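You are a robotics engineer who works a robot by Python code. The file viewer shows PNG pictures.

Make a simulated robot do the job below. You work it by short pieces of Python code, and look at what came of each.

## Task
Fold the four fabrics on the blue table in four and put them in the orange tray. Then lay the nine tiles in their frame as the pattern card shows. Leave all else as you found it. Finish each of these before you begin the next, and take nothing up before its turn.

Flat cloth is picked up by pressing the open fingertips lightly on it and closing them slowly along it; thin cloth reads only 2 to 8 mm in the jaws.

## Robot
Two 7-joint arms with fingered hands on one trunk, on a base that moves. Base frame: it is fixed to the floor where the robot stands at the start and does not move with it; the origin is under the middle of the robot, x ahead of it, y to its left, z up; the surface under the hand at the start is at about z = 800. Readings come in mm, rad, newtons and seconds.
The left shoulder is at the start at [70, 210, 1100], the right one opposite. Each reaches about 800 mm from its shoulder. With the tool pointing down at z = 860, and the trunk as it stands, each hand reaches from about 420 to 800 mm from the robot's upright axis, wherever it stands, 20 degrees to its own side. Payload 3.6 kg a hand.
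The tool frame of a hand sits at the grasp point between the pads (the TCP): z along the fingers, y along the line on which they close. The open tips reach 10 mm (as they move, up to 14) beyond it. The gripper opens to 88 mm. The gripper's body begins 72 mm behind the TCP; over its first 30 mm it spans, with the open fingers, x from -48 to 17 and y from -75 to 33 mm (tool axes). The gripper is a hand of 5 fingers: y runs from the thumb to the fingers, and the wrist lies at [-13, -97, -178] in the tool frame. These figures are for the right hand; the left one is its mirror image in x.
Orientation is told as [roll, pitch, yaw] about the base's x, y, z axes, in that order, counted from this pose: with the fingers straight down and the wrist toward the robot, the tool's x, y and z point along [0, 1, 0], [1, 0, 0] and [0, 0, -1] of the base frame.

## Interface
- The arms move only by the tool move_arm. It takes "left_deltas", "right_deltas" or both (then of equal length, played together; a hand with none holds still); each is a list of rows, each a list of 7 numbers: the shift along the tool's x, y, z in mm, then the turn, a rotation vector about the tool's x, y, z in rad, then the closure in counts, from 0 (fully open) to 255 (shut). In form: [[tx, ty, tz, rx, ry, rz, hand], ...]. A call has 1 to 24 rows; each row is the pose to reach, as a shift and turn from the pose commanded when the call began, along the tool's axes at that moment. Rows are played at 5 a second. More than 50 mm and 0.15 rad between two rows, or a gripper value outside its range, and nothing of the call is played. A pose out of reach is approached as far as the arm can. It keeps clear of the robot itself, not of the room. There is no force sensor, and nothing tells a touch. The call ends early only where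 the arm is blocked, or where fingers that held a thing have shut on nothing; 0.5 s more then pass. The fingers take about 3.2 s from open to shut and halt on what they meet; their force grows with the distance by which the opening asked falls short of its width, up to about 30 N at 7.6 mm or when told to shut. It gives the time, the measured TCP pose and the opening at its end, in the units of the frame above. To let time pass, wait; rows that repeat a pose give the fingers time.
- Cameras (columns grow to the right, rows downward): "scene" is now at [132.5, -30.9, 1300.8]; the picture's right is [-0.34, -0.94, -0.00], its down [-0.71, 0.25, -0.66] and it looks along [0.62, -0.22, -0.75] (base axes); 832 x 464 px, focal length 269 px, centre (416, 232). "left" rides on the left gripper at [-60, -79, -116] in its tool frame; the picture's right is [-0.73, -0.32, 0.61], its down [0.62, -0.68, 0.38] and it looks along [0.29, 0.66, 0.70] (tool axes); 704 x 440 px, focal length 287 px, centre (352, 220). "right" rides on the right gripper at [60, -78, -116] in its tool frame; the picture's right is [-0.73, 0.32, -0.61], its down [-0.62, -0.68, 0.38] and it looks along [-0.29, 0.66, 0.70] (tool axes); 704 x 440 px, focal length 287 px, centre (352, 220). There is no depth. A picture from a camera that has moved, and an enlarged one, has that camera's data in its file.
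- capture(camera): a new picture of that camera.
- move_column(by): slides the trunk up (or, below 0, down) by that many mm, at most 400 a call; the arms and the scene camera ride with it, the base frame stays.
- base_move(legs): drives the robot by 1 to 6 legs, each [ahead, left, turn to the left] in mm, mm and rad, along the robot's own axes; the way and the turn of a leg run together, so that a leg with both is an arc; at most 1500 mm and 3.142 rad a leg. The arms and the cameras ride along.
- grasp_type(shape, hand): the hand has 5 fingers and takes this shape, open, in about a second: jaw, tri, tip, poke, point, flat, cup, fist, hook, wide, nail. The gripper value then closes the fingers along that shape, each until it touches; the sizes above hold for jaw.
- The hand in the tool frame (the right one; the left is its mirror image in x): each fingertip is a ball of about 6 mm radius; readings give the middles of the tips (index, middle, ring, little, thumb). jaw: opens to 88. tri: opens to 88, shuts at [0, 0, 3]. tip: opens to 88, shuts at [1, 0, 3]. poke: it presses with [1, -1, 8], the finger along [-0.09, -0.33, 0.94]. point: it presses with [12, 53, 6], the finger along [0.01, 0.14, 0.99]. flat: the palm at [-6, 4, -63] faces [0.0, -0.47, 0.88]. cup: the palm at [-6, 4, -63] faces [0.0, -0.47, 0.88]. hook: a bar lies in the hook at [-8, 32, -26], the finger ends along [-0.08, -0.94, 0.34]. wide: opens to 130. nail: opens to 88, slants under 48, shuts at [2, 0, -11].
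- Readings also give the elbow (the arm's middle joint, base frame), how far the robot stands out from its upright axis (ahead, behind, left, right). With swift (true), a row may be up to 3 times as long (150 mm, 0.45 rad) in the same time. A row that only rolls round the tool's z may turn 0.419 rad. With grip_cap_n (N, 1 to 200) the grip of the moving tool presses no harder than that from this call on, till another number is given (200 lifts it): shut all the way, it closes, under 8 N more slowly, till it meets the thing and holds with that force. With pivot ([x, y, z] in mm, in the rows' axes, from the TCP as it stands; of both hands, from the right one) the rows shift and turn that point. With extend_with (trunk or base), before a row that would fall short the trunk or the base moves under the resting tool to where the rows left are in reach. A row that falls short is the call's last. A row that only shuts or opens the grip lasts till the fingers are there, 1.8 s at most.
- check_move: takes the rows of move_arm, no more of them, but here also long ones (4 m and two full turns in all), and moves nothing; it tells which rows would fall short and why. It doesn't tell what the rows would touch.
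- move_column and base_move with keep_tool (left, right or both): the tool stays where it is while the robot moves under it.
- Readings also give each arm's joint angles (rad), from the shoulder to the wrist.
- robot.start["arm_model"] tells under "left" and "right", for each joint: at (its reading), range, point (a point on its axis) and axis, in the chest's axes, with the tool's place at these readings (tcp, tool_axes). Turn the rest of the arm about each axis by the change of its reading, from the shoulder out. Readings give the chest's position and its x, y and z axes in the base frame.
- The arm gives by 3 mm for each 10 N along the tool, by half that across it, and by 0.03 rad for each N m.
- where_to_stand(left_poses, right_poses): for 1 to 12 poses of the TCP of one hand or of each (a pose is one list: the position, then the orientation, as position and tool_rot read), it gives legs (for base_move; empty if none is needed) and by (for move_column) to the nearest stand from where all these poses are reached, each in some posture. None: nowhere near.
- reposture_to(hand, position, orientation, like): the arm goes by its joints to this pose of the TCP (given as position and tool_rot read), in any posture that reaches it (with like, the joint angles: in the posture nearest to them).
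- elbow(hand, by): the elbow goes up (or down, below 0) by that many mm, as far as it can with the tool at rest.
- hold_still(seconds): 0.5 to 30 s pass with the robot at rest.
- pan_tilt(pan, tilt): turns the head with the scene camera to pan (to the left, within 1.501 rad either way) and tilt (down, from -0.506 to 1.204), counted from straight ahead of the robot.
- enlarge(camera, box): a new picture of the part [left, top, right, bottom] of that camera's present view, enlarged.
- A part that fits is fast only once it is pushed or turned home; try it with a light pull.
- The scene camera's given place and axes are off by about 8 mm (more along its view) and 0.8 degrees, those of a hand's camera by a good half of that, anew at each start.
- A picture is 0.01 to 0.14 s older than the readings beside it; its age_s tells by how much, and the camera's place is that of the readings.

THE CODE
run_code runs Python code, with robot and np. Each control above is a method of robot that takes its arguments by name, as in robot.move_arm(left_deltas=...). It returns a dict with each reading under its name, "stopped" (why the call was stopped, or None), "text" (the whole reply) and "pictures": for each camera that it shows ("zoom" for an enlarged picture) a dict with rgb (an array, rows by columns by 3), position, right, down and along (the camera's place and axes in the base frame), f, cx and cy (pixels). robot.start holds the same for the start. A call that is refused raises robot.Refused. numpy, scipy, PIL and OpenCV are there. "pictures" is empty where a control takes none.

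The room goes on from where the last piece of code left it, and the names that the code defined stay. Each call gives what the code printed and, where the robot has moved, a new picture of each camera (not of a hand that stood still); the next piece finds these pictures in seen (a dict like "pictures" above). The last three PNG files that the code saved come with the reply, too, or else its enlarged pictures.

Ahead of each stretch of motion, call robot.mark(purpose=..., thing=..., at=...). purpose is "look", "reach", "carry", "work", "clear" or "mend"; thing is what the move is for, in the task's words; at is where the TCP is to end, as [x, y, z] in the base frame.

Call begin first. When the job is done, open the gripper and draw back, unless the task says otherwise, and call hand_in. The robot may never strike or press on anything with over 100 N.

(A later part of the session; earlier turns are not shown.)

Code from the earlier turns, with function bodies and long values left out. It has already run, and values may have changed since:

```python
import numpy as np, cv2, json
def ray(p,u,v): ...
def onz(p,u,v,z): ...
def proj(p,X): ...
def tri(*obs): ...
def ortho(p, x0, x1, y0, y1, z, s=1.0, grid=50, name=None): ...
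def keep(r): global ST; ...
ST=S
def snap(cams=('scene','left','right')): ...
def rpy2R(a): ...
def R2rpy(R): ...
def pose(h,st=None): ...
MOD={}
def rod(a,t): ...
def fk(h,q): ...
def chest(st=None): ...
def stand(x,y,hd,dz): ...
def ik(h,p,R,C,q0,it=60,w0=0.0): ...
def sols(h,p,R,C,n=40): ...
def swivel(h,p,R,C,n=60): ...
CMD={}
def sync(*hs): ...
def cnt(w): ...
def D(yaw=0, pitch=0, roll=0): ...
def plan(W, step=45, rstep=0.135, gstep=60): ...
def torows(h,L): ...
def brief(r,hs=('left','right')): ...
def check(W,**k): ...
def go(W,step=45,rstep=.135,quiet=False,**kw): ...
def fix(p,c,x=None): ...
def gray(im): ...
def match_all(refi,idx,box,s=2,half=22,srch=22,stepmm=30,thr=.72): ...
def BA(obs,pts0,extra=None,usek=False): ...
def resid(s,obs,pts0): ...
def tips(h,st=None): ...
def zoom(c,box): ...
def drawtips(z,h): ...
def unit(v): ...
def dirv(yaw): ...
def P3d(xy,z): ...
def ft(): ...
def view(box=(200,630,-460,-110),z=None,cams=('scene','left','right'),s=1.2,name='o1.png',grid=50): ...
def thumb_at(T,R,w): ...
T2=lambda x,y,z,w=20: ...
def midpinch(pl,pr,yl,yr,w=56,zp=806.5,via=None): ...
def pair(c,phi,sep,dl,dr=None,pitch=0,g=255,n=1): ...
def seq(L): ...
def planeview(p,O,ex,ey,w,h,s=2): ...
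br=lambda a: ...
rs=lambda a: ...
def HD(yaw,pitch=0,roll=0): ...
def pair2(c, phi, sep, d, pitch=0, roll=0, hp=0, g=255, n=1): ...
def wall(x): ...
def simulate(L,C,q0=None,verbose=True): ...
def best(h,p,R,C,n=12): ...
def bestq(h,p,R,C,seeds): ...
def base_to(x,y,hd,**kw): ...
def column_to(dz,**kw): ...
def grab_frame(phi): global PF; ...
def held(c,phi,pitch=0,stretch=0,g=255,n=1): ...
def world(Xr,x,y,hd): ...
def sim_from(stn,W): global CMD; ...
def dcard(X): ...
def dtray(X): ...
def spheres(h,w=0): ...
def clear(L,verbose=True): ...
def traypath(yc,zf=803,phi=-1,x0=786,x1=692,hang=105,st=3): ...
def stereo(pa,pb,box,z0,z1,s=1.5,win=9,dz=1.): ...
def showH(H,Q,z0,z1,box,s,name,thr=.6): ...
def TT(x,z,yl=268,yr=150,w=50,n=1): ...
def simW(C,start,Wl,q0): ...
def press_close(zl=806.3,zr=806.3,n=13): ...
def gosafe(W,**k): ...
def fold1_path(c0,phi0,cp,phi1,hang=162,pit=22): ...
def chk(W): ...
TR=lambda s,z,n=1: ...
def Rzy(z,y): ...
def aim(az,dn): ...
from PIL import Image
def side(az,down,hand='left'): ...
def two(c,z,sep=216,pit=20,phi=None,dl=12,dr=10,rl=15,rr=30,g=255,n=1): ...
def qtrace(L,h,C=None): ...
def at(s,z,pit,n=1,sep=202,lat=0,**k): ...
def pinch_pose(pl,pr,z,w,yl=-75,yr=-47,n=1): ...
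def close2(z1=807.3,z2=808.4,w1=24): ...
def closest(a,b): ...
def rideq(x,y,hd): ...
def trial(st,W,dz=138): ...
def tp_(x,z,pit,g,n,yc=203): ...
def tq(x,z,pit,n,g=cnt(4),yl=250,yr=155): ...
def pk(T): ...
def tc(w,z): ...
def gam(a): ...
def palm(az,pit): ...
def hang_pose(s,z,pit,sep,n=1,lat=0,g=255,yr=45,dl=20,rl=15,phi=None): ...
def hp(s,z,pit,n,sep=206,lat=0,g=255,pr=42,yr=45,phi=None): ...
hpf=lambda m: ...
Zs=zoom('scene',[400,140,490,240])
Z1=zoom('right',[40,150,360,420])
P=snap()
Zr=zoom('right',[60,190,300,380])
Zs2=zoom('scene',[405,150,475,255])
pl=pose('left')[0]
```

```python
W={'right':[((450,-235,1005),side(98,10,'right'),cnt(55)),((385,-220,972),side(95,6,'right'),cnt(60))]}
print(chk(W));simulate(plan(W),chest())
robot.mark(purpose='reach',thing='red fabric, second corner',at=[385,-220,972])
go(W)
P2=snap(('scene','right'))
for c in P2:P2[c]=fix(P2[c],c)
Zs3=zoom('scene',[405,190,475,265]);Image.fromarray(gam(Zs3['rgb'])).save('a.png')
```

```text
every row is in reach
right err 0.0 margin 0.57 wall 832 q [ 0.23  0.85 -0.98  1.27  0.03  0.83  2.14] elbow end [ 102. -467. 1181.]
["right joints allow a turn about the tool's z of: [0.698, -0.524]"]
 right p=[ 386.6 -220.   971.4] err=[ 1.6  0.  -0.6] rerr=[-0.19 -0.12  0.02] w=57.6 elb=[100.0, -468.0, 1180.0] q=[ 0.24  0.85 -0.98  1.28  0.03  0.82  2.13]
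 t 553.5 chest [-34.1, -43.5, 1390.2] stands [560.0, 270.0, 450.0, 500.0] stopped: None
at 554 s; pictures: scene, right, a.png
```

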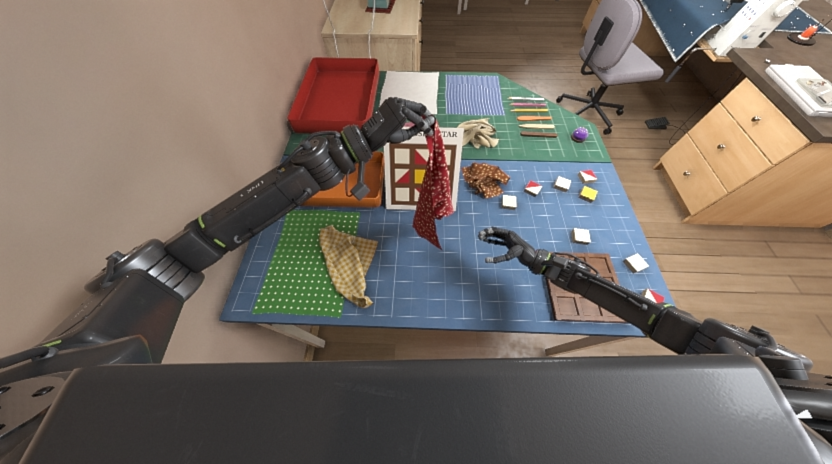

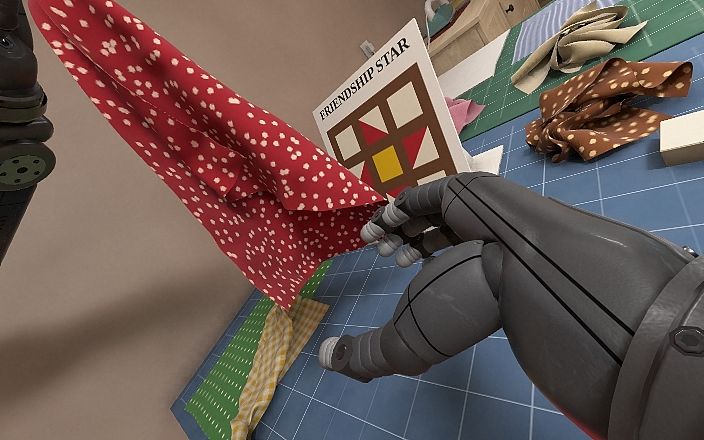

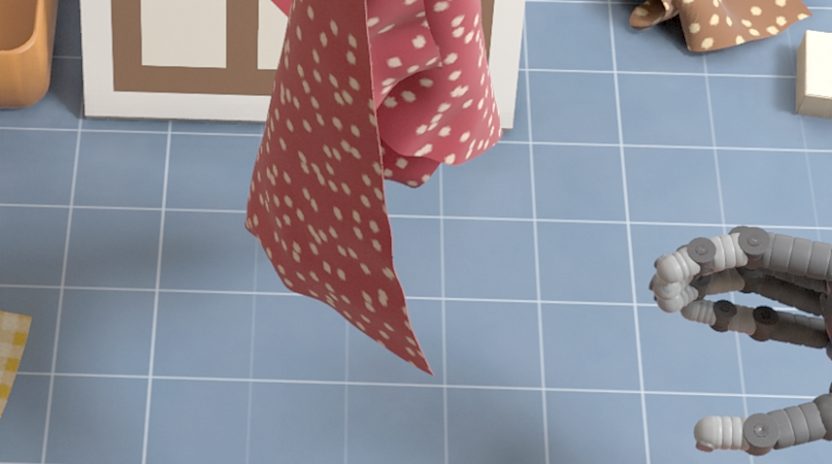

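```python
Zr=zoom('right',[200,200,400,325]);Image.fromarray(gam(Zr['rgb'])).save('a.png')
print(tri((P2['right'],288,313),(Zs3,432,374)))
```

```text
(array([ 384.41, -113.89,  952.76]), [0.7, 0.7])
at 555 s; pictures: a.png
```

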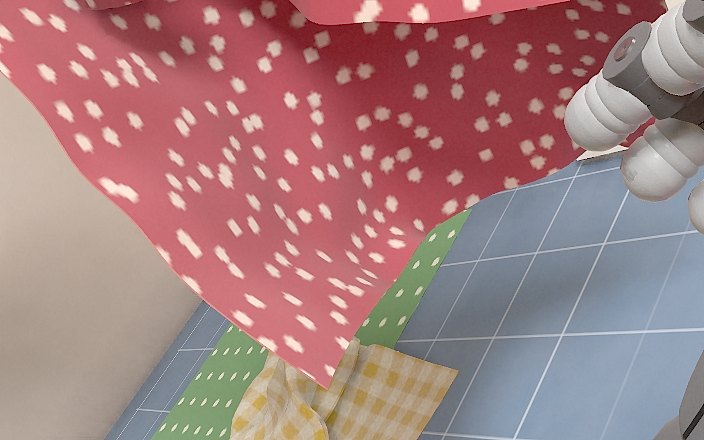

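```python
Zr=zoom('right',[200,215,400,340]);Zs3=zoom('scene',[405,200,475,260])
Image.fromarray(gam(Zr['rgb'])).save('a.png');Image.fromarray(gam(Zs3['rgb'])).save('b.png')
```

```text
at 555 s; pictures: a.png, b.png
```

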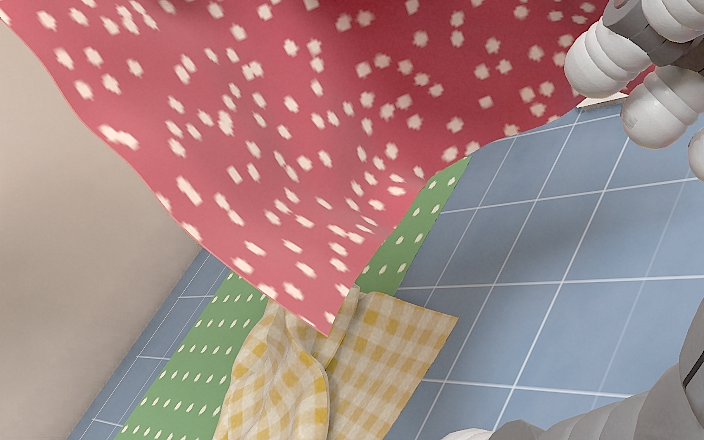

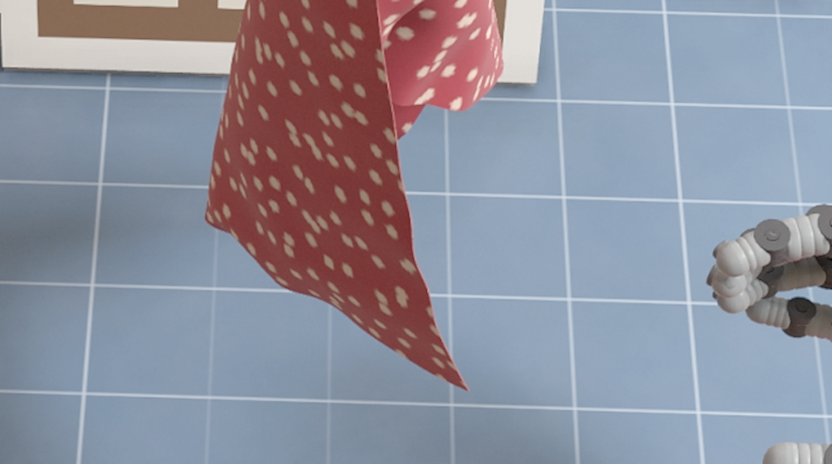

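```python
def edge3d(pa,A,pb,B):
    # for each point of polyline A (picture pa) find best match on polyline B (picture pb)
    B=np.array(B,float);Bd=np.vstack([B[i]+(B[i+1]-B[i])*t for i in range(len(B)-1) for t in np.linspace(0,1,30)])
    out=[]
    for a in A:
        r=[tri((pa,*a),(pb,*b)) for b in Bd];k=int(np.argmin([x[1][0] for x in r]));out.append(r[k][0]);print(a,r[k][0].round(),r[k][1],Bd[k].round())
    return np.array(out)
T0,e=tri((Zr,329,337),(Zs3,468,390));print(T0,e)
E1=edge3d(Zs3,[(440,333),(415,262),(404,190)],Zr,[(329,337),(195,243),(150,190),(80,122),(0,18)])
E2=edge3d(Zs3,[(400,354),(330,302),(280,285),(210,222)],Zr,[(329,337),(385,240),(430,178),(490,140),(580,108)])
```

```text
[ 383.97 -124.43  954.54] [0.0, 0.0]
(440, 333) [ 387. -112.  990.] [0.0, 0.0] [190. 238.]
(415, 262) [ 396. -103. 1021.] [0.1, 0.1] [ 87. 129.]
(404, 190) [ 405.  -98. 1049.] [0.1, 0.1] [ 3. 22.]
(400, 354) [ 403. -104.  944.] [0.2, 0.2] [354. 294.]
(330, 302) [429. -81. 933.] [0.2, 0.2] [385. 240.]
(280, 285) [441. -64. 925.] [0.0, 0.0] [391. 231.]
(210, 222) [476. -39. 910.] [0.1, 0.1] [428. 180.]
at 555 s; pictures: none, as the robot has not moved
```

```python
G=np.array([396.,-107,965]);Rg=side(64,8,'right')
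W={'right':[(G-Rg[:,2]*58+[3,-2,0],Rg,cnt(56)),(G-Rg[:,2]*20,Rg,cnt(44),2),(G,Rg,cnt(34),2)]}
print(chk(W));simulate(plan(W),chest())
if 'every row' in chk(W):
    robot.mark(purpose='reach',thing='red fabric, second corner',at=G.tolist())
    go(W)
    Zr=zoom('right',[240,200,460,400]);Zs3=zoom('scene',[405,205,485,275])
    Image.fromarray(gam(Zr['rgb'])).save('a.png');Image.fromarray(gam(Zs3['rgb'])).save('b.png')
```

```text
every row is in reach
right err 0.0 margin 0.73 wall 652 q [-0.23  0.34 -0.47  1.6   0.24  0.22  1.45] elbow end [  -8. -341. 1099.]
["right joints allow a turn about the tool's z of: [3.491, -1.396]"]
 right p=[ 397.6 -107.3  964.6] err=[ 1.6 -0.3 -0.4] rerr=[-0.13 -0.12  0.02] w=35.1 elb=[-11.0, -339.0, 1098.0] q=[-0.24  0.33 -0.45  1.6   0.17  0.21  1.5 ]
 t 557.6 chest [-34.1, -42.6, 1390.4] stands [560.0, 270.0, 460.0, 370.0] stopped: None
at 558 s; pictures: scene, right, a.png, b.png
```

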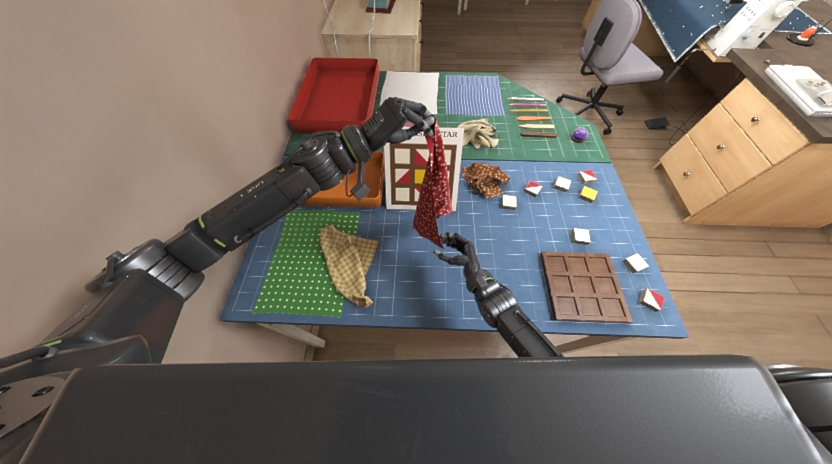

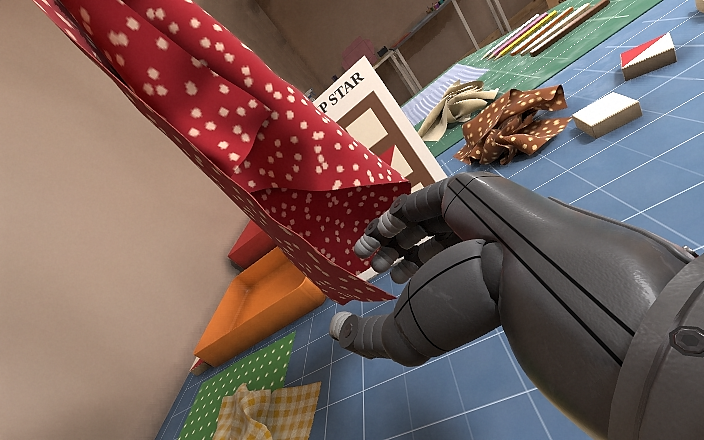

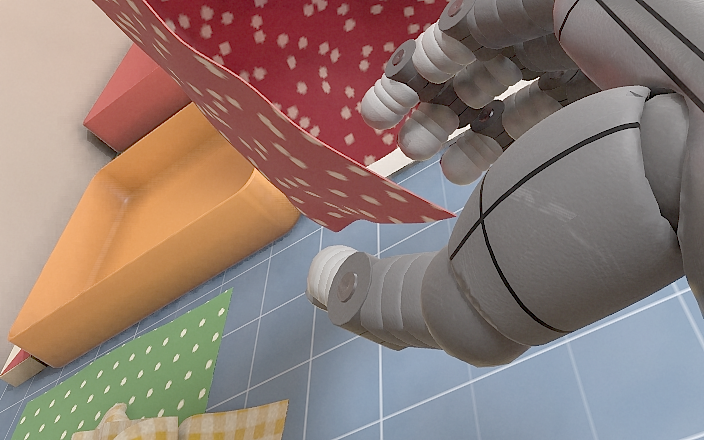

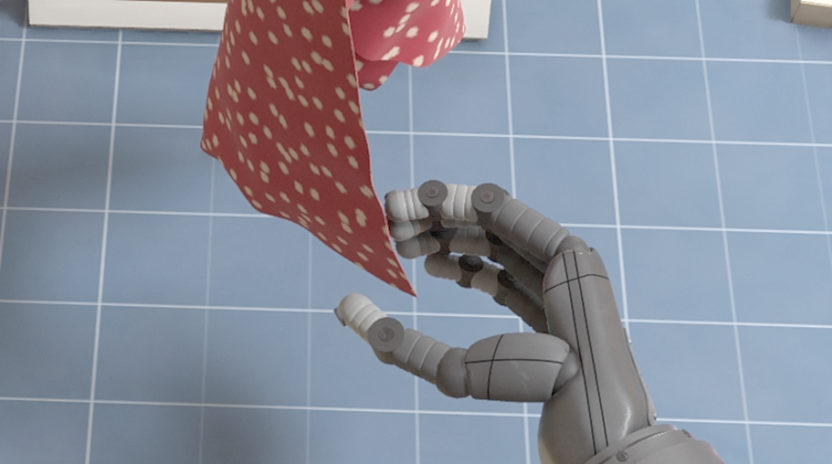

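```python
go({'right':[(None,None,255,1),(None,None,255,1)]});ft()
Zr=zoom('right',[240,200,460,400]);Image.fromarray(gam(Zr['rgb'])).save('a.png')
PHI=18;f=dirv(PHI);s_=dirv(PHI+90)
print(np.linalg.norm(pose('left')[0]-pose('right')[0]))
def wide(c,z,pit,sep=292,n=1,g=255,dl=14,dr=12,rl=12,rr=18,phi=None):
    return two(np.array(c,float)[:2].tolist()+[0],z,sep=sep,pit=pit,dl=dl,dr=dr,rl=rl,rr=rr,g=g,n=n,phi=phi)
H=wide((520,-125),1110,42)
mid={'left':(np.array([478.,-30,1215]),D(-30,58,-10),255,4),'right':(np.array([500.,-200,1030]),D(48,58,0),255,4)}
W=seq([mid,H]);L=plan(W)
print([round(np.linalg.norm(a[0]-b[0])) for a,b in zip(L['left'],L['right'])])
print(chk(W));simulate(L,chest());clear(L)
```

```text
["right joints allow a turn about the tool's z of: [3.491, -1.396]"]
 right p=[ 397.6 -107.4  964.8] err=[ 1.6 -0.4 -0.2] rerr=[-0.13 -0.12  0.02] w=0.0 elb=[-11.0, -339.0, 1098.0] q=[-0.24  0.33 -0.45  1.6   0.17  0.21  1.5 ]
 t 560.8 chest [-34.1, -42.5, 1390.4] stands [560.0, 270.0, 460.0, 370.0] stopped: None
left [[-4.2, -8.5, -0.7], [10.3, 1.2, 5.4], [23.1, -1.4, 1.8], [35.3, 0.2, -10.4], [1.8, 12.2, -4.9]] z [1250.1 1255.5 1253.6 1259.1 1270.3]
right [[5.7, 1.4, 3.4], [-9.3, 1.8, 5.2], [-23.1, -0.8, -0.7], [-34.1, -0.3, -10.5], [-1.2, 1.3, 0.9]] z [970.  954.9 942.  932.5 963.5]
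305.7958469305952
[297, 288, 280, 273, 267, 261, 257, 254, 252, 251, 251, 252, 245, 244, 249, 259, 273, 292]
every row is in reach
left err 0.0 margin 0.24 wall 82 q [ 0.3   0.41 -0.92  2.07 -0.67 -1.17  1.12] elbow end [ 136.  270. 1117.]
right err 0.0 margin 0.76 wall 663 q [ 0.67  0.99 -0.97  1.53 -0.43  0.25  1.6 ] elbow end [ 163. -495. 1253.]
{'left': {'card': 268, 'tray': 293, 'wall': 316}, 'right': {'card': 184, 'tray': 302, 'wall': 589}, 'hands': 206}
at 561 s; pictures: scene, right, a.png
```

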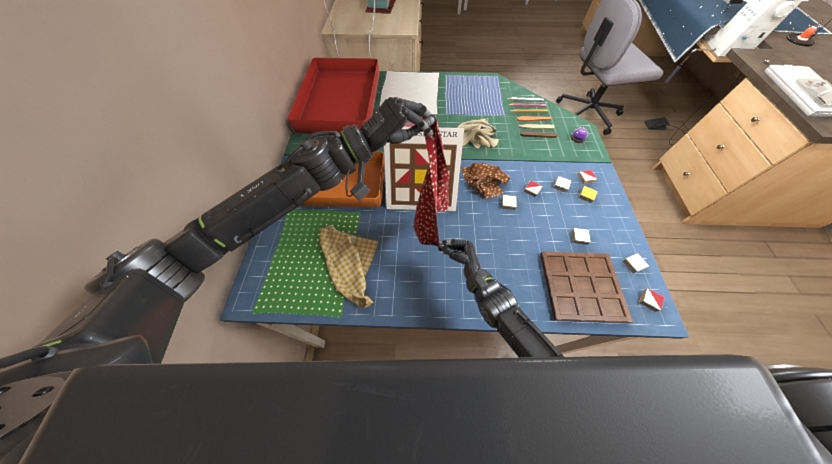

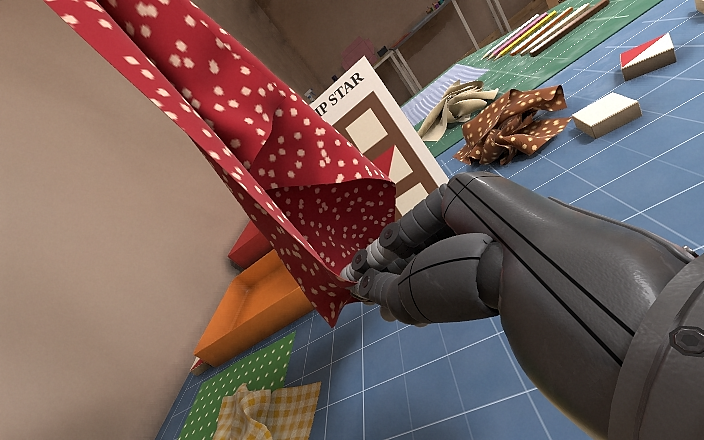

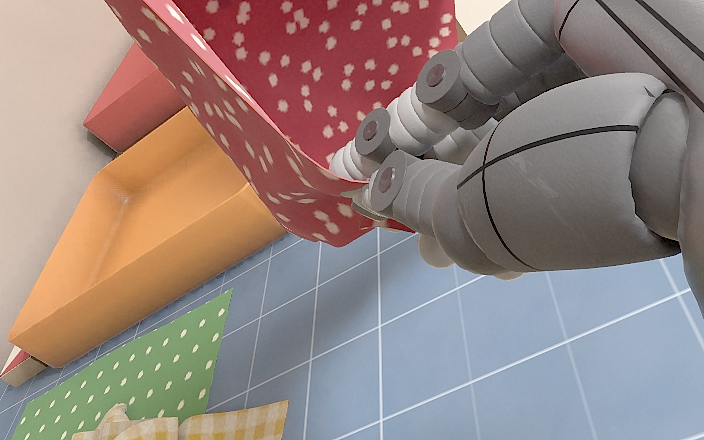

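```python
mid={'left':(np.array([478.,-22,1222]),D(-30,58,-10),255,4),'right':(np.array([495.,-205,1028]),D(48,58,0),255,4)}
H=wide((520,-125),1110,42,sep=294)
robot.mark(purpose='work',thing='red fabric: spread it',at=H['right'][0].tolist())
go(seq([mid,H]));ft()
Zs3=zoom('scene',[350,140,550,260]);Image.fromarray(gam(Zs3['rgb'])).save('a.png')
```

```text
["left joints allow a turn about the tool's z of: [4.887, -0.873]", "right joints allow a turn about the tool's z of: [2.967, -4.887]"]
 left p=[ 475.3   14.  1109.5] err=[ 0.73 -0.81 -0.5 ] rerr=[ 0.09 -0.01  0.28] w=0.0 elb=[145.0, 281.0, 1127.0] q=[ 0.35  0.46 -0.98  2.08 -0.65 -1.21  1.17]
 right p=[ 566.8 -265.9 1109.2] err=[ 1.37 -1.09 -0.8 ] rerr=[-0.03 -0.15  0.03] w=0.0 elb=[163.0, -498.0, 1256.0] q=[ 0.68  1.   -1.    1.54 -0.4   0.24  1.58]
 t 565.3 chest [-33.4, -44.1, 1390.2] stands [630.0, 270.0, 400.0, 530.0] stopped: None
left [[-4.2, -8.5, -0.7], [9.7, 1.1, 4.7], [23.1, -1.4, 1.8], [35.3, 0.2, -10.4], [1.8, 12.2, -4.9]] z [1104.5 1106.7 1107.4 1117.8 1121.2]
right [[5.7, 1.4, 3.4], [-11.4, 4.0, 5.9], [-23.1, -0.8, -0.7], [-34.1, -0.3, -10.5], [-1.4, 4.5, -0.4]] z [1108.1 1106.3 1107.  1113.6 1112.3]
at 565 s; pictures: scene, right, left, a.png
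```

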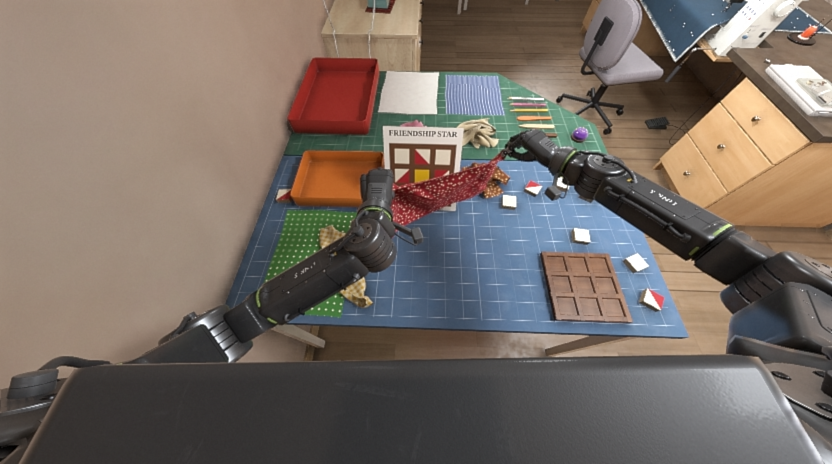

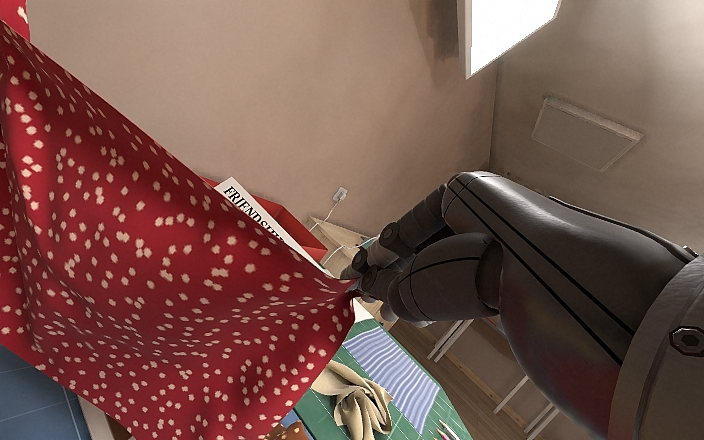

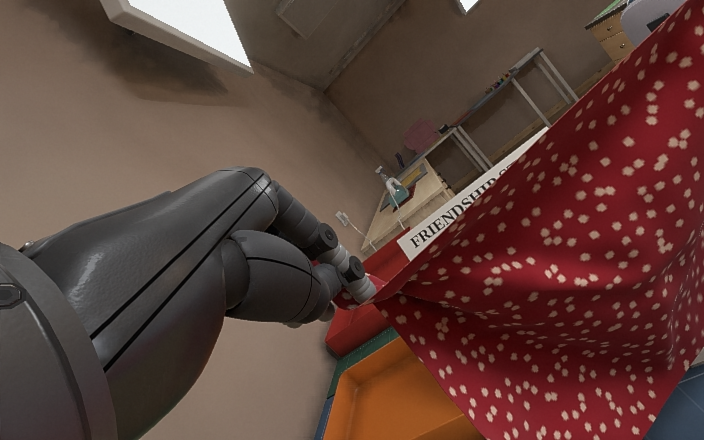

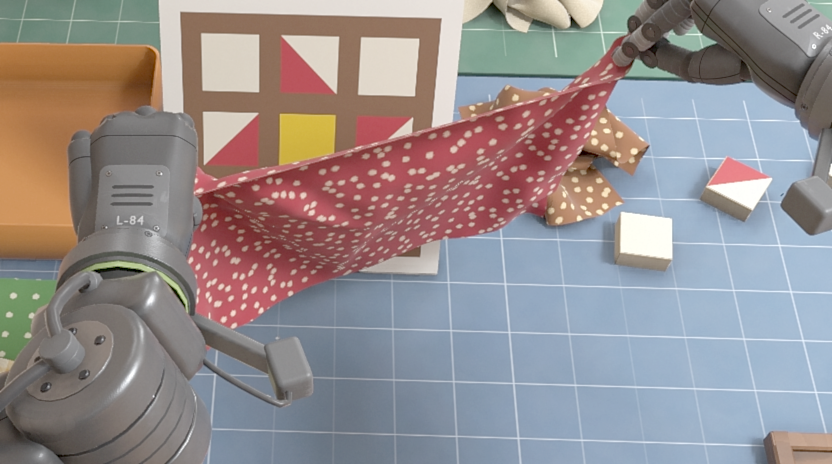

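```python
cp=np.array([410.,-175,0])
def wl(s,z,pit,n=1,sep=298,g=255,**k): return wide(cp+f*s,z,pit,sep=sep,n=n,g=g,**k)
LAY=[wl(152,1078,42,2),wl(146,1045,42,2),wl(60,960,38,4),wl(-60,850,32,5,rl=10,rr=14),wl(-92,832,32,2,rl=10,rr=14),wl(-116,828,32,2,rl=10,rr=14)]
for st in [(-150,-110,0,290),(-150,-110,0,220),(-130,-130,8,220),(-120,-150,15,200),(-100,-150,10,250)]:
    C=stand(st[0],st[1],np.radians(st[2]),st[3]);L=plan(seq(LAY));print(st);o=simulate(L,C)
    for h in L:
        p,R,g=L[h][-1];wr=p+R@[13 if h=='left' else -13,-97,-178];print('  wrist in chest',h,(C[1].T@(wr-C[0])).round(), 'elbow',(C[1].T@(o[h]['elb'][-1]-C[0])).round())
clear(L)
```

```text
(-150, -110, 0, 290)
left err 0.0 margin 0.50 wall 206 q [ 0.01  0.24 -1.06  1.31 -1.28 -0.92  1.89] elbow end [ -57.  150. 1086.]
right err 37.1 margin 0.03 wall 782 q [ 0.53  0.3  -0.76  0.06 -0.28  1.04  0.79] elbow end [  95. -391. 1144.]
  wrist in chest left [ 222.   53. -460.] elbow [  86.  260. -304.]
  wrist in chest right [ 360. -363. -462.] elbow [ 238. -281. -246.]
(-150, -110, 0, 220)
left err 0.0 margin 0.41 wall 198 q [-0.02  0.34 -1.04  1.65 -1.1  -1.    1.61] elbow end [ -66.  180. 1022.]
right err 0.0 margin 0.69 wall 823 q [ 0.15  0.78 -0.72  1.29 -0.33  0.37  1.1 ] elbow end [ -18. -522. 1096.]
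  wrist in chest left [ 222.   53. -390.] elbow [  77.  290. -298.]
  wrist in chest right [ 360. -363. -392.] elbow [ 126. -412. -224.]
(-130, -130, 8, 220)
left err 0.0 margin 0.47 wall 211 q [-0.02  0.33 -1.08  1.65 -1.11 -0.91  1.57] elbow end [ -89.  165. 1021.]
right err 0.0 margin 0.96 wall 823 q [-0.2   0.79 -0.38  1.46 -0.37  0.32  1.07] elbow end [ -15. -537. 1096.]
  wrist in chest left [ 210.   44. -390.] elbow [  75.  286. -299.]
  wrist in chest right [ 289. -388. -392.] elbow [  51. -419. -224.]
(-120, -150, 15, 200)
left err 0.0 margin 0.49 wall 225 q [-0.01  0.34 -1.1   1.73 -1.04 -0.85  1.45] elbow end [-114.  152. 1002.]
right err 0.0 margin 0.67 wall 823 q [-0.48  0.75 -0.11  1.64 -0.46  0.26  1.14] elbow end [ -17. -552. 1086.]
  wrist in chest left [ 210.   39. -370.] elbow [  78.  290. -298.]
  wrist in chest right [ 235. -399. -372.] elbow [ -11. -415. -214.]
(-100, -150, 10, 250)
left err 0.0 margin 0.52 wall 212 q [-0.08  0.35 -1.08  1.59 -1.25 -0.85  1.71] elbow end [ -88.  150. 1053.]
right err 0.0 margin 0.83 wall 823 q [-0.32  0.65 -0.26  1.44 -0.46  0.36  1.01] elbow end [  -9. -529. 1106.]
  wrist in chest left [ 186.   61. -420.] elbow [  57.  293. -297.]
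  wrist in chest right [ 249. -373. -422.] elbow [  18. -389. -244.]
{'left': {'card': 211, 'tray': 220, 'wall': 408}, 'right': {'card': 141, 'tray': 384, 'wall': 735}, 'hands': 226}
at 565 s; pictures: none, as the robot has not moved
```

```python
def pin1(c,phi,z,w,sep=170,dl=0,dr=16,n=1):
    u=dirv(phi+90)*sep/2;c=P3d(c,z)
    return {'left':(c+u,D(phi+dl,0.3,-4),cnt(w),n),'right':(c-u,D(phi+dr,0.3,4),cnt(w),n)}
FULL=LAY+[wl(-125,880,20,3),pin1(cp,PHI-90,880,50),pin1(cp,PHI-90,807,50)]
L=plan(seq(FULL));Ls={h:L[h][::2]+[L[h][-1]] for h in L}
res=[]
for x in(-140,-110):
  for y in(-100,-160,-220):
    for hd in(-15,-5,5):
      for dz in(170,220):
        C=stand(x,y,np.radians(hd),dz);o=simulate(Ls,C,verbose=False)
        mw=min(np.hypot(*(C[1].T@(p+R@[13 if h=='left' else -13,-97,-178]-C[0]))[:2]) for h in L for p,R,g in Ls[h])
        res.append((round(max(o[h]['err'] for h in o)),round(float(min(o[h]['margin'] for h in o)),2),x,y,hd,dz,round(mw),round(o['left']['wall'])))
for r in sorted(res,key=lambda r:(r[0],-r[1]))[:14]:print(r)
clear(L)
```

```text
(0, 0.04, -110, -160, -15, 220, 210, 161)
(0, 0.03, -140, -160, -15, 170, 237, 170)
(0, 0.03, -110, -100, -15, 170, 188, 151)
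(0, 0.03, -110, -100, -15, 220, 188, 150)
(0, 0.03, -110, -100, -5, 170, 187, 173)
(0, 0.03, -110, -160, -15, 170, 210, 157)
(0, 0.03, -110, -160, -5, 170, 210, 182)
(0, 0.03, -110, -220, -5, 170, 245, 200)
(5, 0.03, -140, -220, -5, 170, 268, 213)
(7, 0.03, -140, -100, -15, 170, 217, 161)
(17, 0.03, -140, -160, -5, 170, 236, 194)
(19, 0.03, -110, -160, -5, 220, 210, 184)
(23, 0.03, -110, -220, -15, 220, 246, 187)
(24, 0.03, -140, -220, -15, 170, 269, 192)
{'left': {'card': 69, 'tray': 176, 'wall': 408}, 'right': {'card': 141, 'tray': 342, 'wall': 572}, 'hands': 39}
at 565 s; pictures: none, as the robot has not moved
```

```python
print(MOD['left']['rng'].T,MOD['right']['rng'].T)
for st in [(-110,-160,-15,200),(-110,-170,-22,200),(-100,-150,-28,200)]:
    C=stand(st[0],st[1],np.radians(st[2]),st[3]);print(st)
    q={h:np.array(ST[h+'_joint angles']) for h in L}
    for T in FULL[1::2]+[FULL[-1]]:
        s=''
        for h in T:
            q[h],e,pts=ik(h,T[h][0],T[h][1],C,q[h]);s+=' %s %.0f %s'%(h[0],e,q[h].round(2))
        print(s)
```

```text
[[-1.15 -0.4  -2.57  0.03 -2.86 -1.41 -3.  ]
 [ 2.97  2.57  2.57  2.51  2.86  1.41  3.  ]] [[-1.15 -0.4  -2.57  0.03 -2.86 -1.41 -3.  ]
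 [ 2.97  2.57  2.57  2.51  2.86  1.41  3.  ]]
(-110, -160, -15, 200)
 l 0 [ 0.2   1.05 -0.59  2.1  -0.37 -1.01  1.45] r 0 [ 1.14  0.12 -1.3   0.69 -0.51  0.4   1.67]
 l 0 [-0.22  0.73 -0.86  2.   -0.99 -1.17  1.73] r 0 [ 0.6   0.56 -1.21  1.31 -0.64  0.16  1.51]
 l 0 [-0.29  0.65 -0.94  1.95 -1.15 -1.22  1.8 ] r 0 [ 0.4   0.64 -1.07  1.42 -0.65  0.19  1.4 ]
 l 0 [ 1.2   0.65 -1.78  1.16  2.05 -0.56 -0.83] r 51 [-0.01 -0.37 -0.62  1.5  -0.91 -1.38  1.33]
 l 0 [ 1.01  0.5  -1.65  0.84  2.16 -0.58 -1.11] r 5 [ 0.12 -0.37 -0.66  1.18 -0.86 -1.38  1.55]
(-110, -170, -22, 200)
 l 0 [-0.06  1.31 -0.46  2.17 -0.42 -1.07  1.75] r 12 [ 1.13 -0.21 -0.95  0.34 -0.88  0.58  1.63]
 l 0 [-0.32  0.83 -0.82  2.04 -1.   -1.26  1.87] r 0 [ 0.6   0.37 -1.15  1.19 -1.06  0.26  1.81]
 l 0 [-0.38  0.73 -0.9   1.99 -1.15 -1.32  1.91] r 0 [ 0.44  0.47 -1.06  1.32 -1.04  0.27  1.7 ]
 l 0 [ 1.21  0.87 -1.82  1.31  2.08 -0.48 -0.83] r 15 [ 1.38 -0.37 -2.25  1.32  1.04 -1.38  2.58]
 l 0 [ 0.99  0.73 -1.68  1.03  2.22 -0.49 -1.1 ] r 6 [ 1.06 -0.37 -2.19  1.02  0.77 -1.38  2.45]
(-100, -150, -28, 200)
 l 0 [-0.28  1.5  -0.41  2.26 -0.45 -1.24  1.99] r 29 [ 1.09 -0.27 -0.93  0.36 -0.95  0.61  1.64]
 l 0 [-0.43  0.8  -0.76  2.07 -1.05 -1.33  1.9 ] r 0 [ 0.61  0.27 -1.11  1.1  -1.11  0.38  1.77]
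 l 0 [-0.47  0.68 -0.85  1.99 -1.2  -1.38  1.93] r 0 [ 0.47  0.39 -1.05  1.24 -1.09  0.38  1.69]
 l 0 [ 1.14  1.01 -1.76  1.44  1.91 -0.43 -0.66] r 22 [ 1.35 -0.37 -2.22  1.34  0.96 -1.38  2.52]
 l 0 [ 0.93  0.87 -1.64  1.19  2.1  -0.4  -0.95] r 11 [ 1.01 -0.37 -2.15  1.04  0.67 -1.38  2.37]
at 565 s; pictures: none, as the robot has not moved
```

```python
PHI=26;f=dirv(PHI);s_=dirv(PHI+90);cp=np.array([415.,-185,0])
LAY=[wl(152,1078,42,3),wl(146,1045,42,2),wl(60,960,38,4),wl(-60,850,32,5,rl=10,rr=14),wl(-92,832,32,2,rl=10,rr=14),wl(-116,828,32,2,rl=10,rr=14)]
st=(-125,-135,8,190);C=stand(st[0],st[1],np.radians(st[2]),st[3]);L=plan(seq(LAY));o=simulate(L,C);clear(L)
for h in L:
    p,R,g=L[h][-1];wr=p+R@[13 if h=='left' else -13,-97,-178];print('  wrist in chest',h,(C[1].T@(wr-C[0])).round())
```

```text
left err 0.0 margin 0.21 wall 213 q [ 0.02  0.25 -1.21  1.7  -1.09 -1.21  1.55] elbow end [-70. 136. 986.]
right err 0.0 margin 0.95 wall 822 q [ 0.03  0.98 -0.64  1.4  -0.18  0.43  1.05] elbow end [  40. -569. 1105.]
{'left': {'card': 230, 'tray': 236, 'wall': 416}, 'right': {'card': 116, 'tray': 370, 'wall': 719}, 'hands': 226}
  wrist in chest left [ 190.   -6. -360.]
  wrist in chest right [ 327. -423. -362.]
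at 565 s; pictures: none, as the robot has not moved
```

```python
robot.mark(purpose='work',thing='red fabric: lay it flat',at=LAY[-1]['right'][0].tolist())
old=dict(CMD)
column_to(195,keep_tool='both')
base_to(-145,-125,10,keep_tool='both')
for h in CMD:print(h,CMD[h][0].round(1),(CMD[h][0]-old[h][0]).round(1))
W=seq(LAY);print(chk(W));simulate(plan(W),chest());ft()
```

```text
chest [-33.5, -44.1, 1295.1] None
base [-146.5, -123.1, 0.173] stands [700.0, 270.0, 360.0, 520.0] None
left [ 471.9   16.5 1109.7] [-2.7  1.7 -0.3]
right [ 564.  -264.1 1109.5] [-1.4  0.7 -0.5]
every row is in reach
left err 0.0 margin 0.31 wall 232 q [ 0.03  0.15 -1.14  1.59 -1.1  -1.11  1.51] elbow end [-96. 120. 988.]
right err 0.0 margin 0.77 wall 822 q [ 0.08  0.96 -0.65  1.28 -0.18  0.51  1.07] elbow end [  38. -548. 1108.]
left [[-3.7, -7.1, -0.7], [9.7, 1.1, 4.7], [23.1, -1.4, 1.8], [35.3, 0.2, -10.4], [1.8, 12.2, -4.9]] z [1105.6 1106.9 1107.5 1117.9 1121.3]
right [[5.7, 1.4, 3.4], [-11.4, 4.0, 5.9], [-23.1, -0.8, -0.7], [-34.1, -0.3, -10.5], [-1.4, 4.5, -0.4]] z [1108.4 1106.6 1107.3 1113.9 1112.6]
at 571 s; pictures: scene
```

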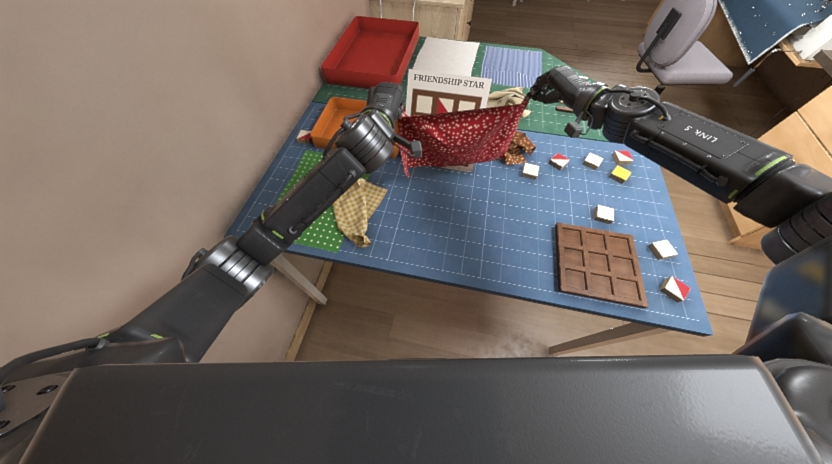

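```python
Zs3=zoom('scene',[385,90,545,185]);Image.fromarray(gam(Zs3['rgb'])).save('a.png')
P2=snap(('left','right'))
for c in P2:P2[c]=fix(P2[c],c)
Image.fromarray(gam(P2['right']['rgb'])).save('b.png');Image.fromarray(gam(P2['left']['rgb'])).save('c.png')
```

```text
at 575 s; pictures: a.png, b.png, c.png
```

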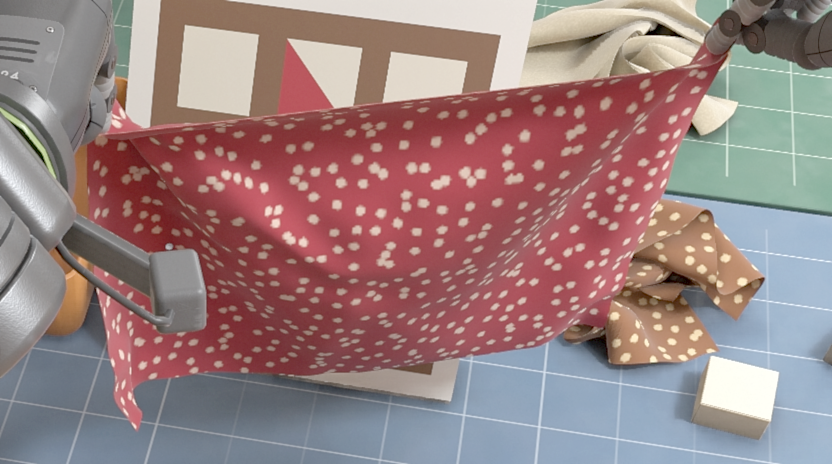

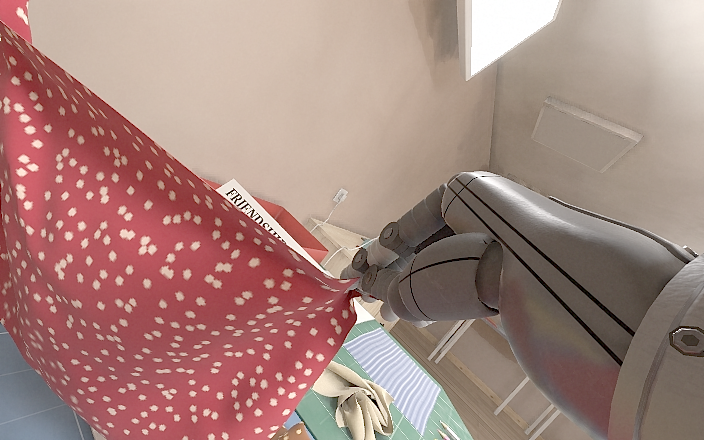

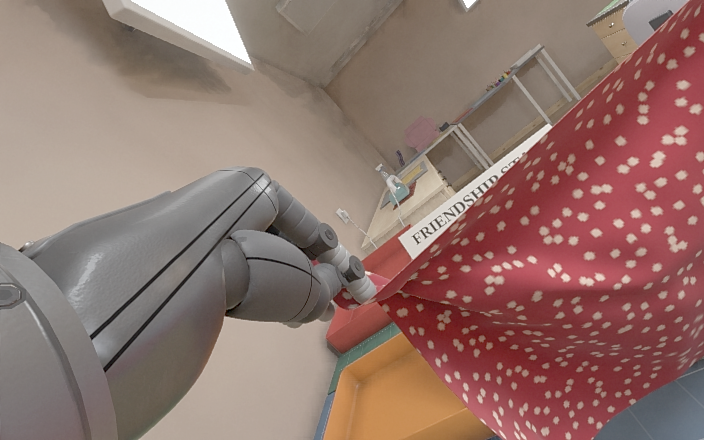

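```python
def wl(s,z,pit,n=1,sep=298,g=255,lat=0,**k): return wide(cp+f*s+s_*lat,z,pit,sep=sep,n=n,g=g,**k)
LAY1=[wl(152,1082,42,3,lat=38),wl(146,1048,42,2,lat=28),wl(116,1012,41,2,lat=8),wl(60,960,38,3,lat=-2)]
go(seq(LAY1));ft()
Zs3=zoom('scene',[370,120,560,240]);Image.fromarray(gam(Zs3['rgb'])).save('a.png')
```

```text
["left joints allow a turn about the tool's z of: [1.92, -0.698]", "right joints allow a turn about the tool's z of: [3.316, -0.698]"]
 left p=[404.4 -26.5 959.4] err=[-0.09  0.08 -0.6 ] rerr=[-0.11  0.25 -0.21] w=0.0 elb=[3.0, 160.0, 1017.0] q=[ 0.37  0.21 -0.93  1.71 -0.68 -1.02  1.18]
 right p=[ 535.2 -293.5  959.5] err=[ 0.08  0.92 -0.5 ] rerr=[-0.12 -0.06  0.13] w=0.0 elb=[154.0, -502.0, 1146.0] q=[ 0.76  0.86 -1.02  1.08 -0.36  0.5   1.5 ]
 t 581.5 chest [-144.4, -122.9, 1294.6] stands [670.0, 270.0, 320.0, 500.0] stopped: None
left [[-3.7, -7.1, -0.7], [9.7, 1.1, 4.7], [23.1, -1.4, 1.8], [35.3, 0.2, -10.4], [1.8, 12.2, -4.9]] z [955.8 956.1 956.7 967.3 970.6]
right [[5.7, 1.4, 3.4], [-11.4, 4.0, 5.9], [-23.1, -0.8, -0.7], [-34.1, -0.3, -10.5], [-1.4, 4.5, -0.4]] z [958.4 955.9 956.7 963.4 962.4]
at 582 s; pictures: scene, right, left, a.png
```

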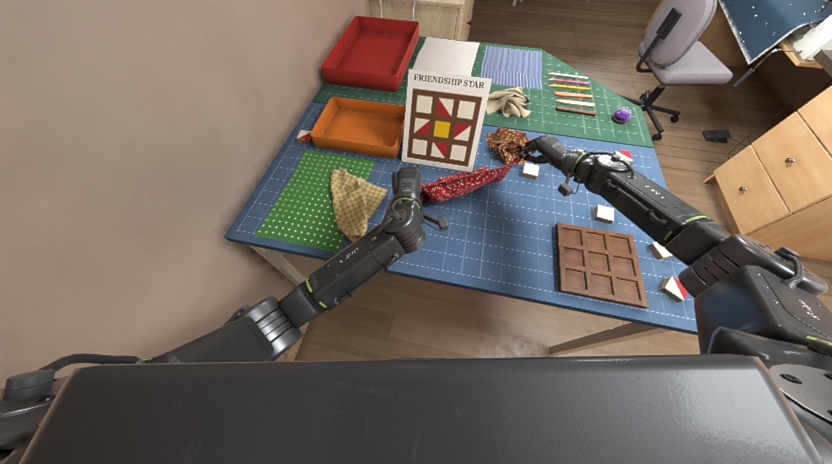

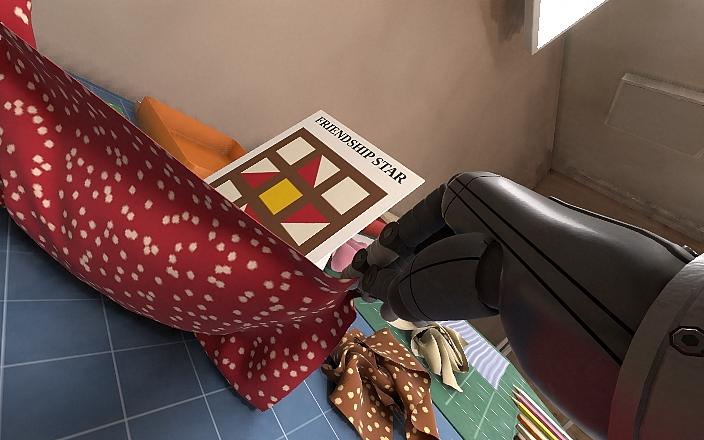

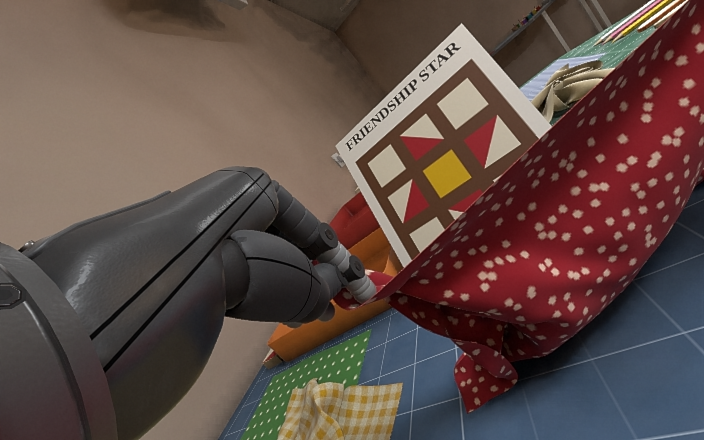

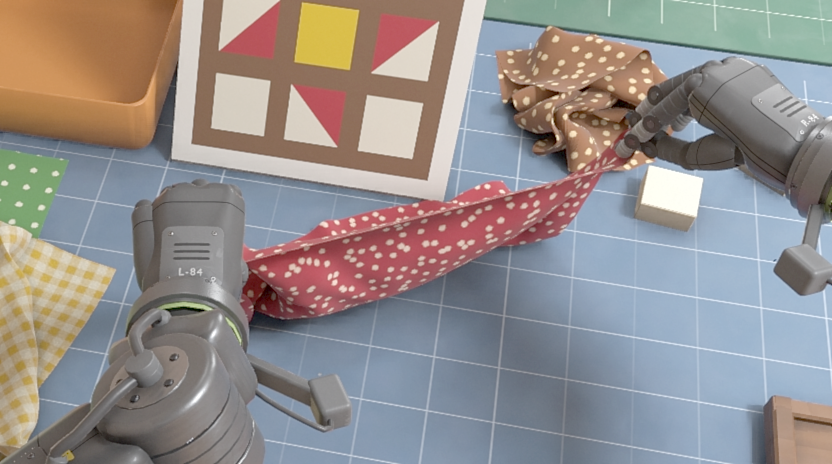

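```python
Zl=zoom('left',[370,270,640,440]);Image.fromarray(gam(Zl['rgb'])).save('a.png')
Zr=zoom('right',[0,150,200,330]);Image.fromarray(gam(Zr['rgb'])).save('b.png')
view((350,680,-380,120),cams=('left',),s=1.5)
```

```text
at 586 s; pictures: a.png, b.png, o1.png
```

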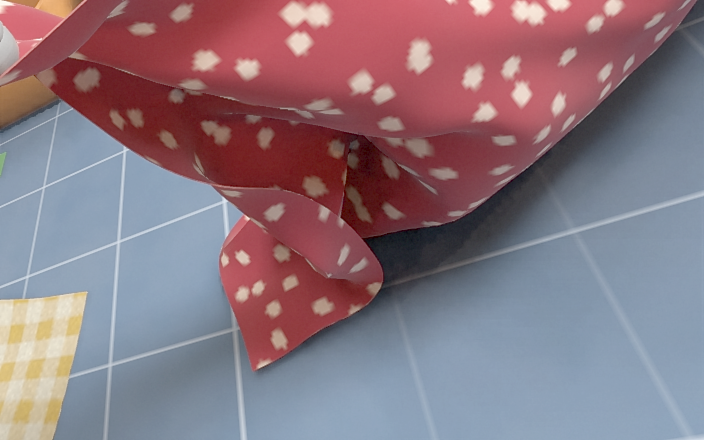

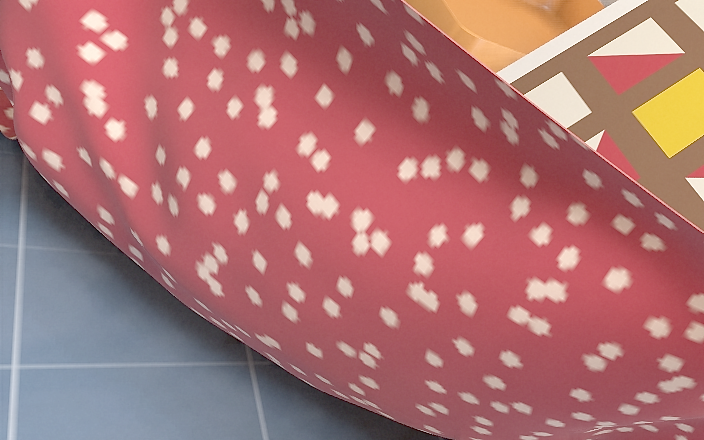

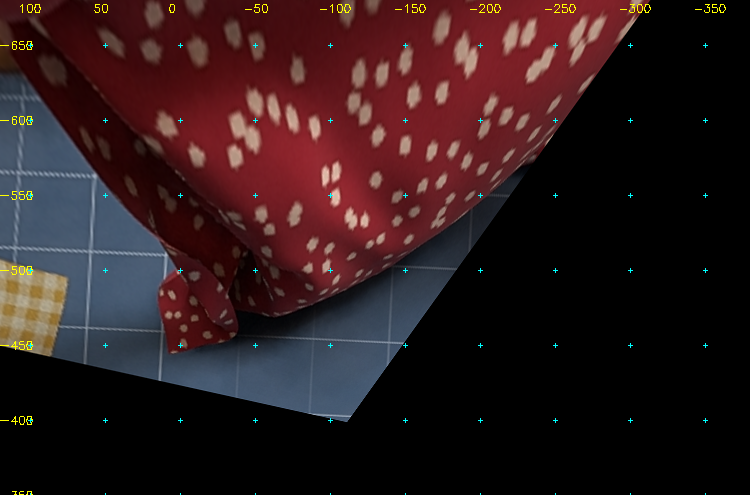

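```python
p=fix(robot.capture(camera='scene')['pictures']['scene'],'scene')
print([onz(p,u,v,800).round() for u,v in [(390,272),(480,290),(555,304),(556,291),(557,225)]])
def wd(x,y,z,phi,pit,n=1,sep=298,g=255,**k): return wide((x,y),z,pit,sep=sep,n=n,g=g,phi=phi,**k)
for st in [(-146.5,-123,9.9,195),(-200,-170,0,195),(-230,-200,0,195)]:
  for pit in (10,25):
    E=[wd(380,-200,1050,14,35,3),wd(200,-240,1066,0,pit,4),wd(190,-245,860,0,pit,5),wd(260,-215,836,10,10,3),wd(400,-160,828,22,5,4)]
    C=stand(st[0],st[1],np.radians(st[2]),st[3]);L=plan(seq(E));o=simulate(L,C,verbose=False)
    mw=min(np.hypot(*(C[1].T@(p_+R@[13 if h=='left' else -13,-97,-178]-C[0]))[:2]) for h in L for p_,R,g in L[h])
    print(st,pit,[(h,round(o[h]['err']),round(float(o[h]['margin']),2)) for h in o],round(mw))
    if st[0]>-150:print(chk(seq(E)))
```

```text
[array([222.,  12., 800.]), array([ 210., -230.,  800.]), array([ 203., -418.,  800.]), array([ 238., -424.,  800.]), array([ 444., -446.,  800.])]
(-146.5, -123, 9.9, 195) 10 [('left', 53, 0.03), ('right', 33, 0.03)] 240
left hand would fall short: row 7, 8, 9, 10 (row 7: the arm would meet the robot's body; short by 5.0 mm and 0.017 rad; another posture of the arm rea / right hand would fall short: row 9 (row 9: joint 1, 4 at its end (1 is at the shoulder); short by 34.0 mm and 0.07 rad; another posture of the arm rea
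(-146.5, -123, 9.9, 195) 25 [('left', 23, 0.03), ('right', 37, 0.03)] 208
left hand would fall short: row 9 (row 9: joint 4, 6 at its end (1 is at the shoulder); short by 16.0 mm and 0.035 rad; another posture of the arm rea / right hand would fall short: row 9 (row 9: joint 1, 4 at its end (1 is at the shoulder); short by 41.0 mm and 0.052 rad; another posture of the arm re
(-200, -170, 0, 195) 10 [('left', 16, 0.03), ('right', 17, 0.03)] 309
(-200, -170, 0, 195) 25 [('left', 34, 0.03), ('right', 18, 0.03)] 278
(-230, -200, 0, 195) 10 [('left', 0, 0.03), ('right', 51, 0.03)] 350
(-230, -200, 0, 195) 25 [('left', 14, 0.03), ('right', 58, 0.03)] 319
at 590 s; pictures: scene
```

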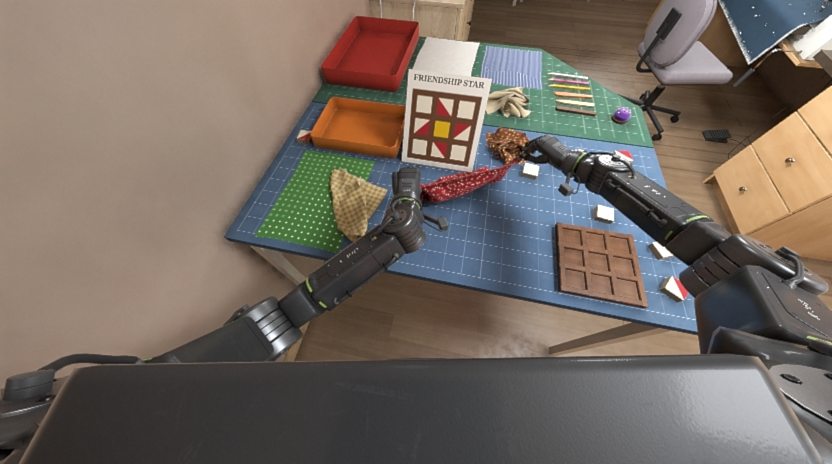

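```python
robot.mark(purpose='look',thing='floor behind the robot',at=CMD['right'][0].tolist())
keep(robot.pan_tilt(pan=-1.5,tilt=0.9))
p=fix(robot.capture(camera='scene')['pictures']['scene'],'scene');Image.fromarray(p['rgb']).save('a.png')
print([(X,proj(p,X).round().tolist()) for X in [(-600,-500,0),(-700,-400,0),(-800,-700,0),(-700,-300,0),(-700,-500,800)]])
keep(robot.pan_tilt(pan=0,tilt=1.05))
```

```text
[((-600, -500, 0), [539.0, 396.0]), ((-700, -400, 0), [563.0, 427.0]), ((-800, -700, 0), [577.0, 362.0]), ((-700, -300, 0), [565.0, 455.0]), ((-700, -500, 800), [701.0, 359.0])]
at 594 s; pictures: scene, a.png
```

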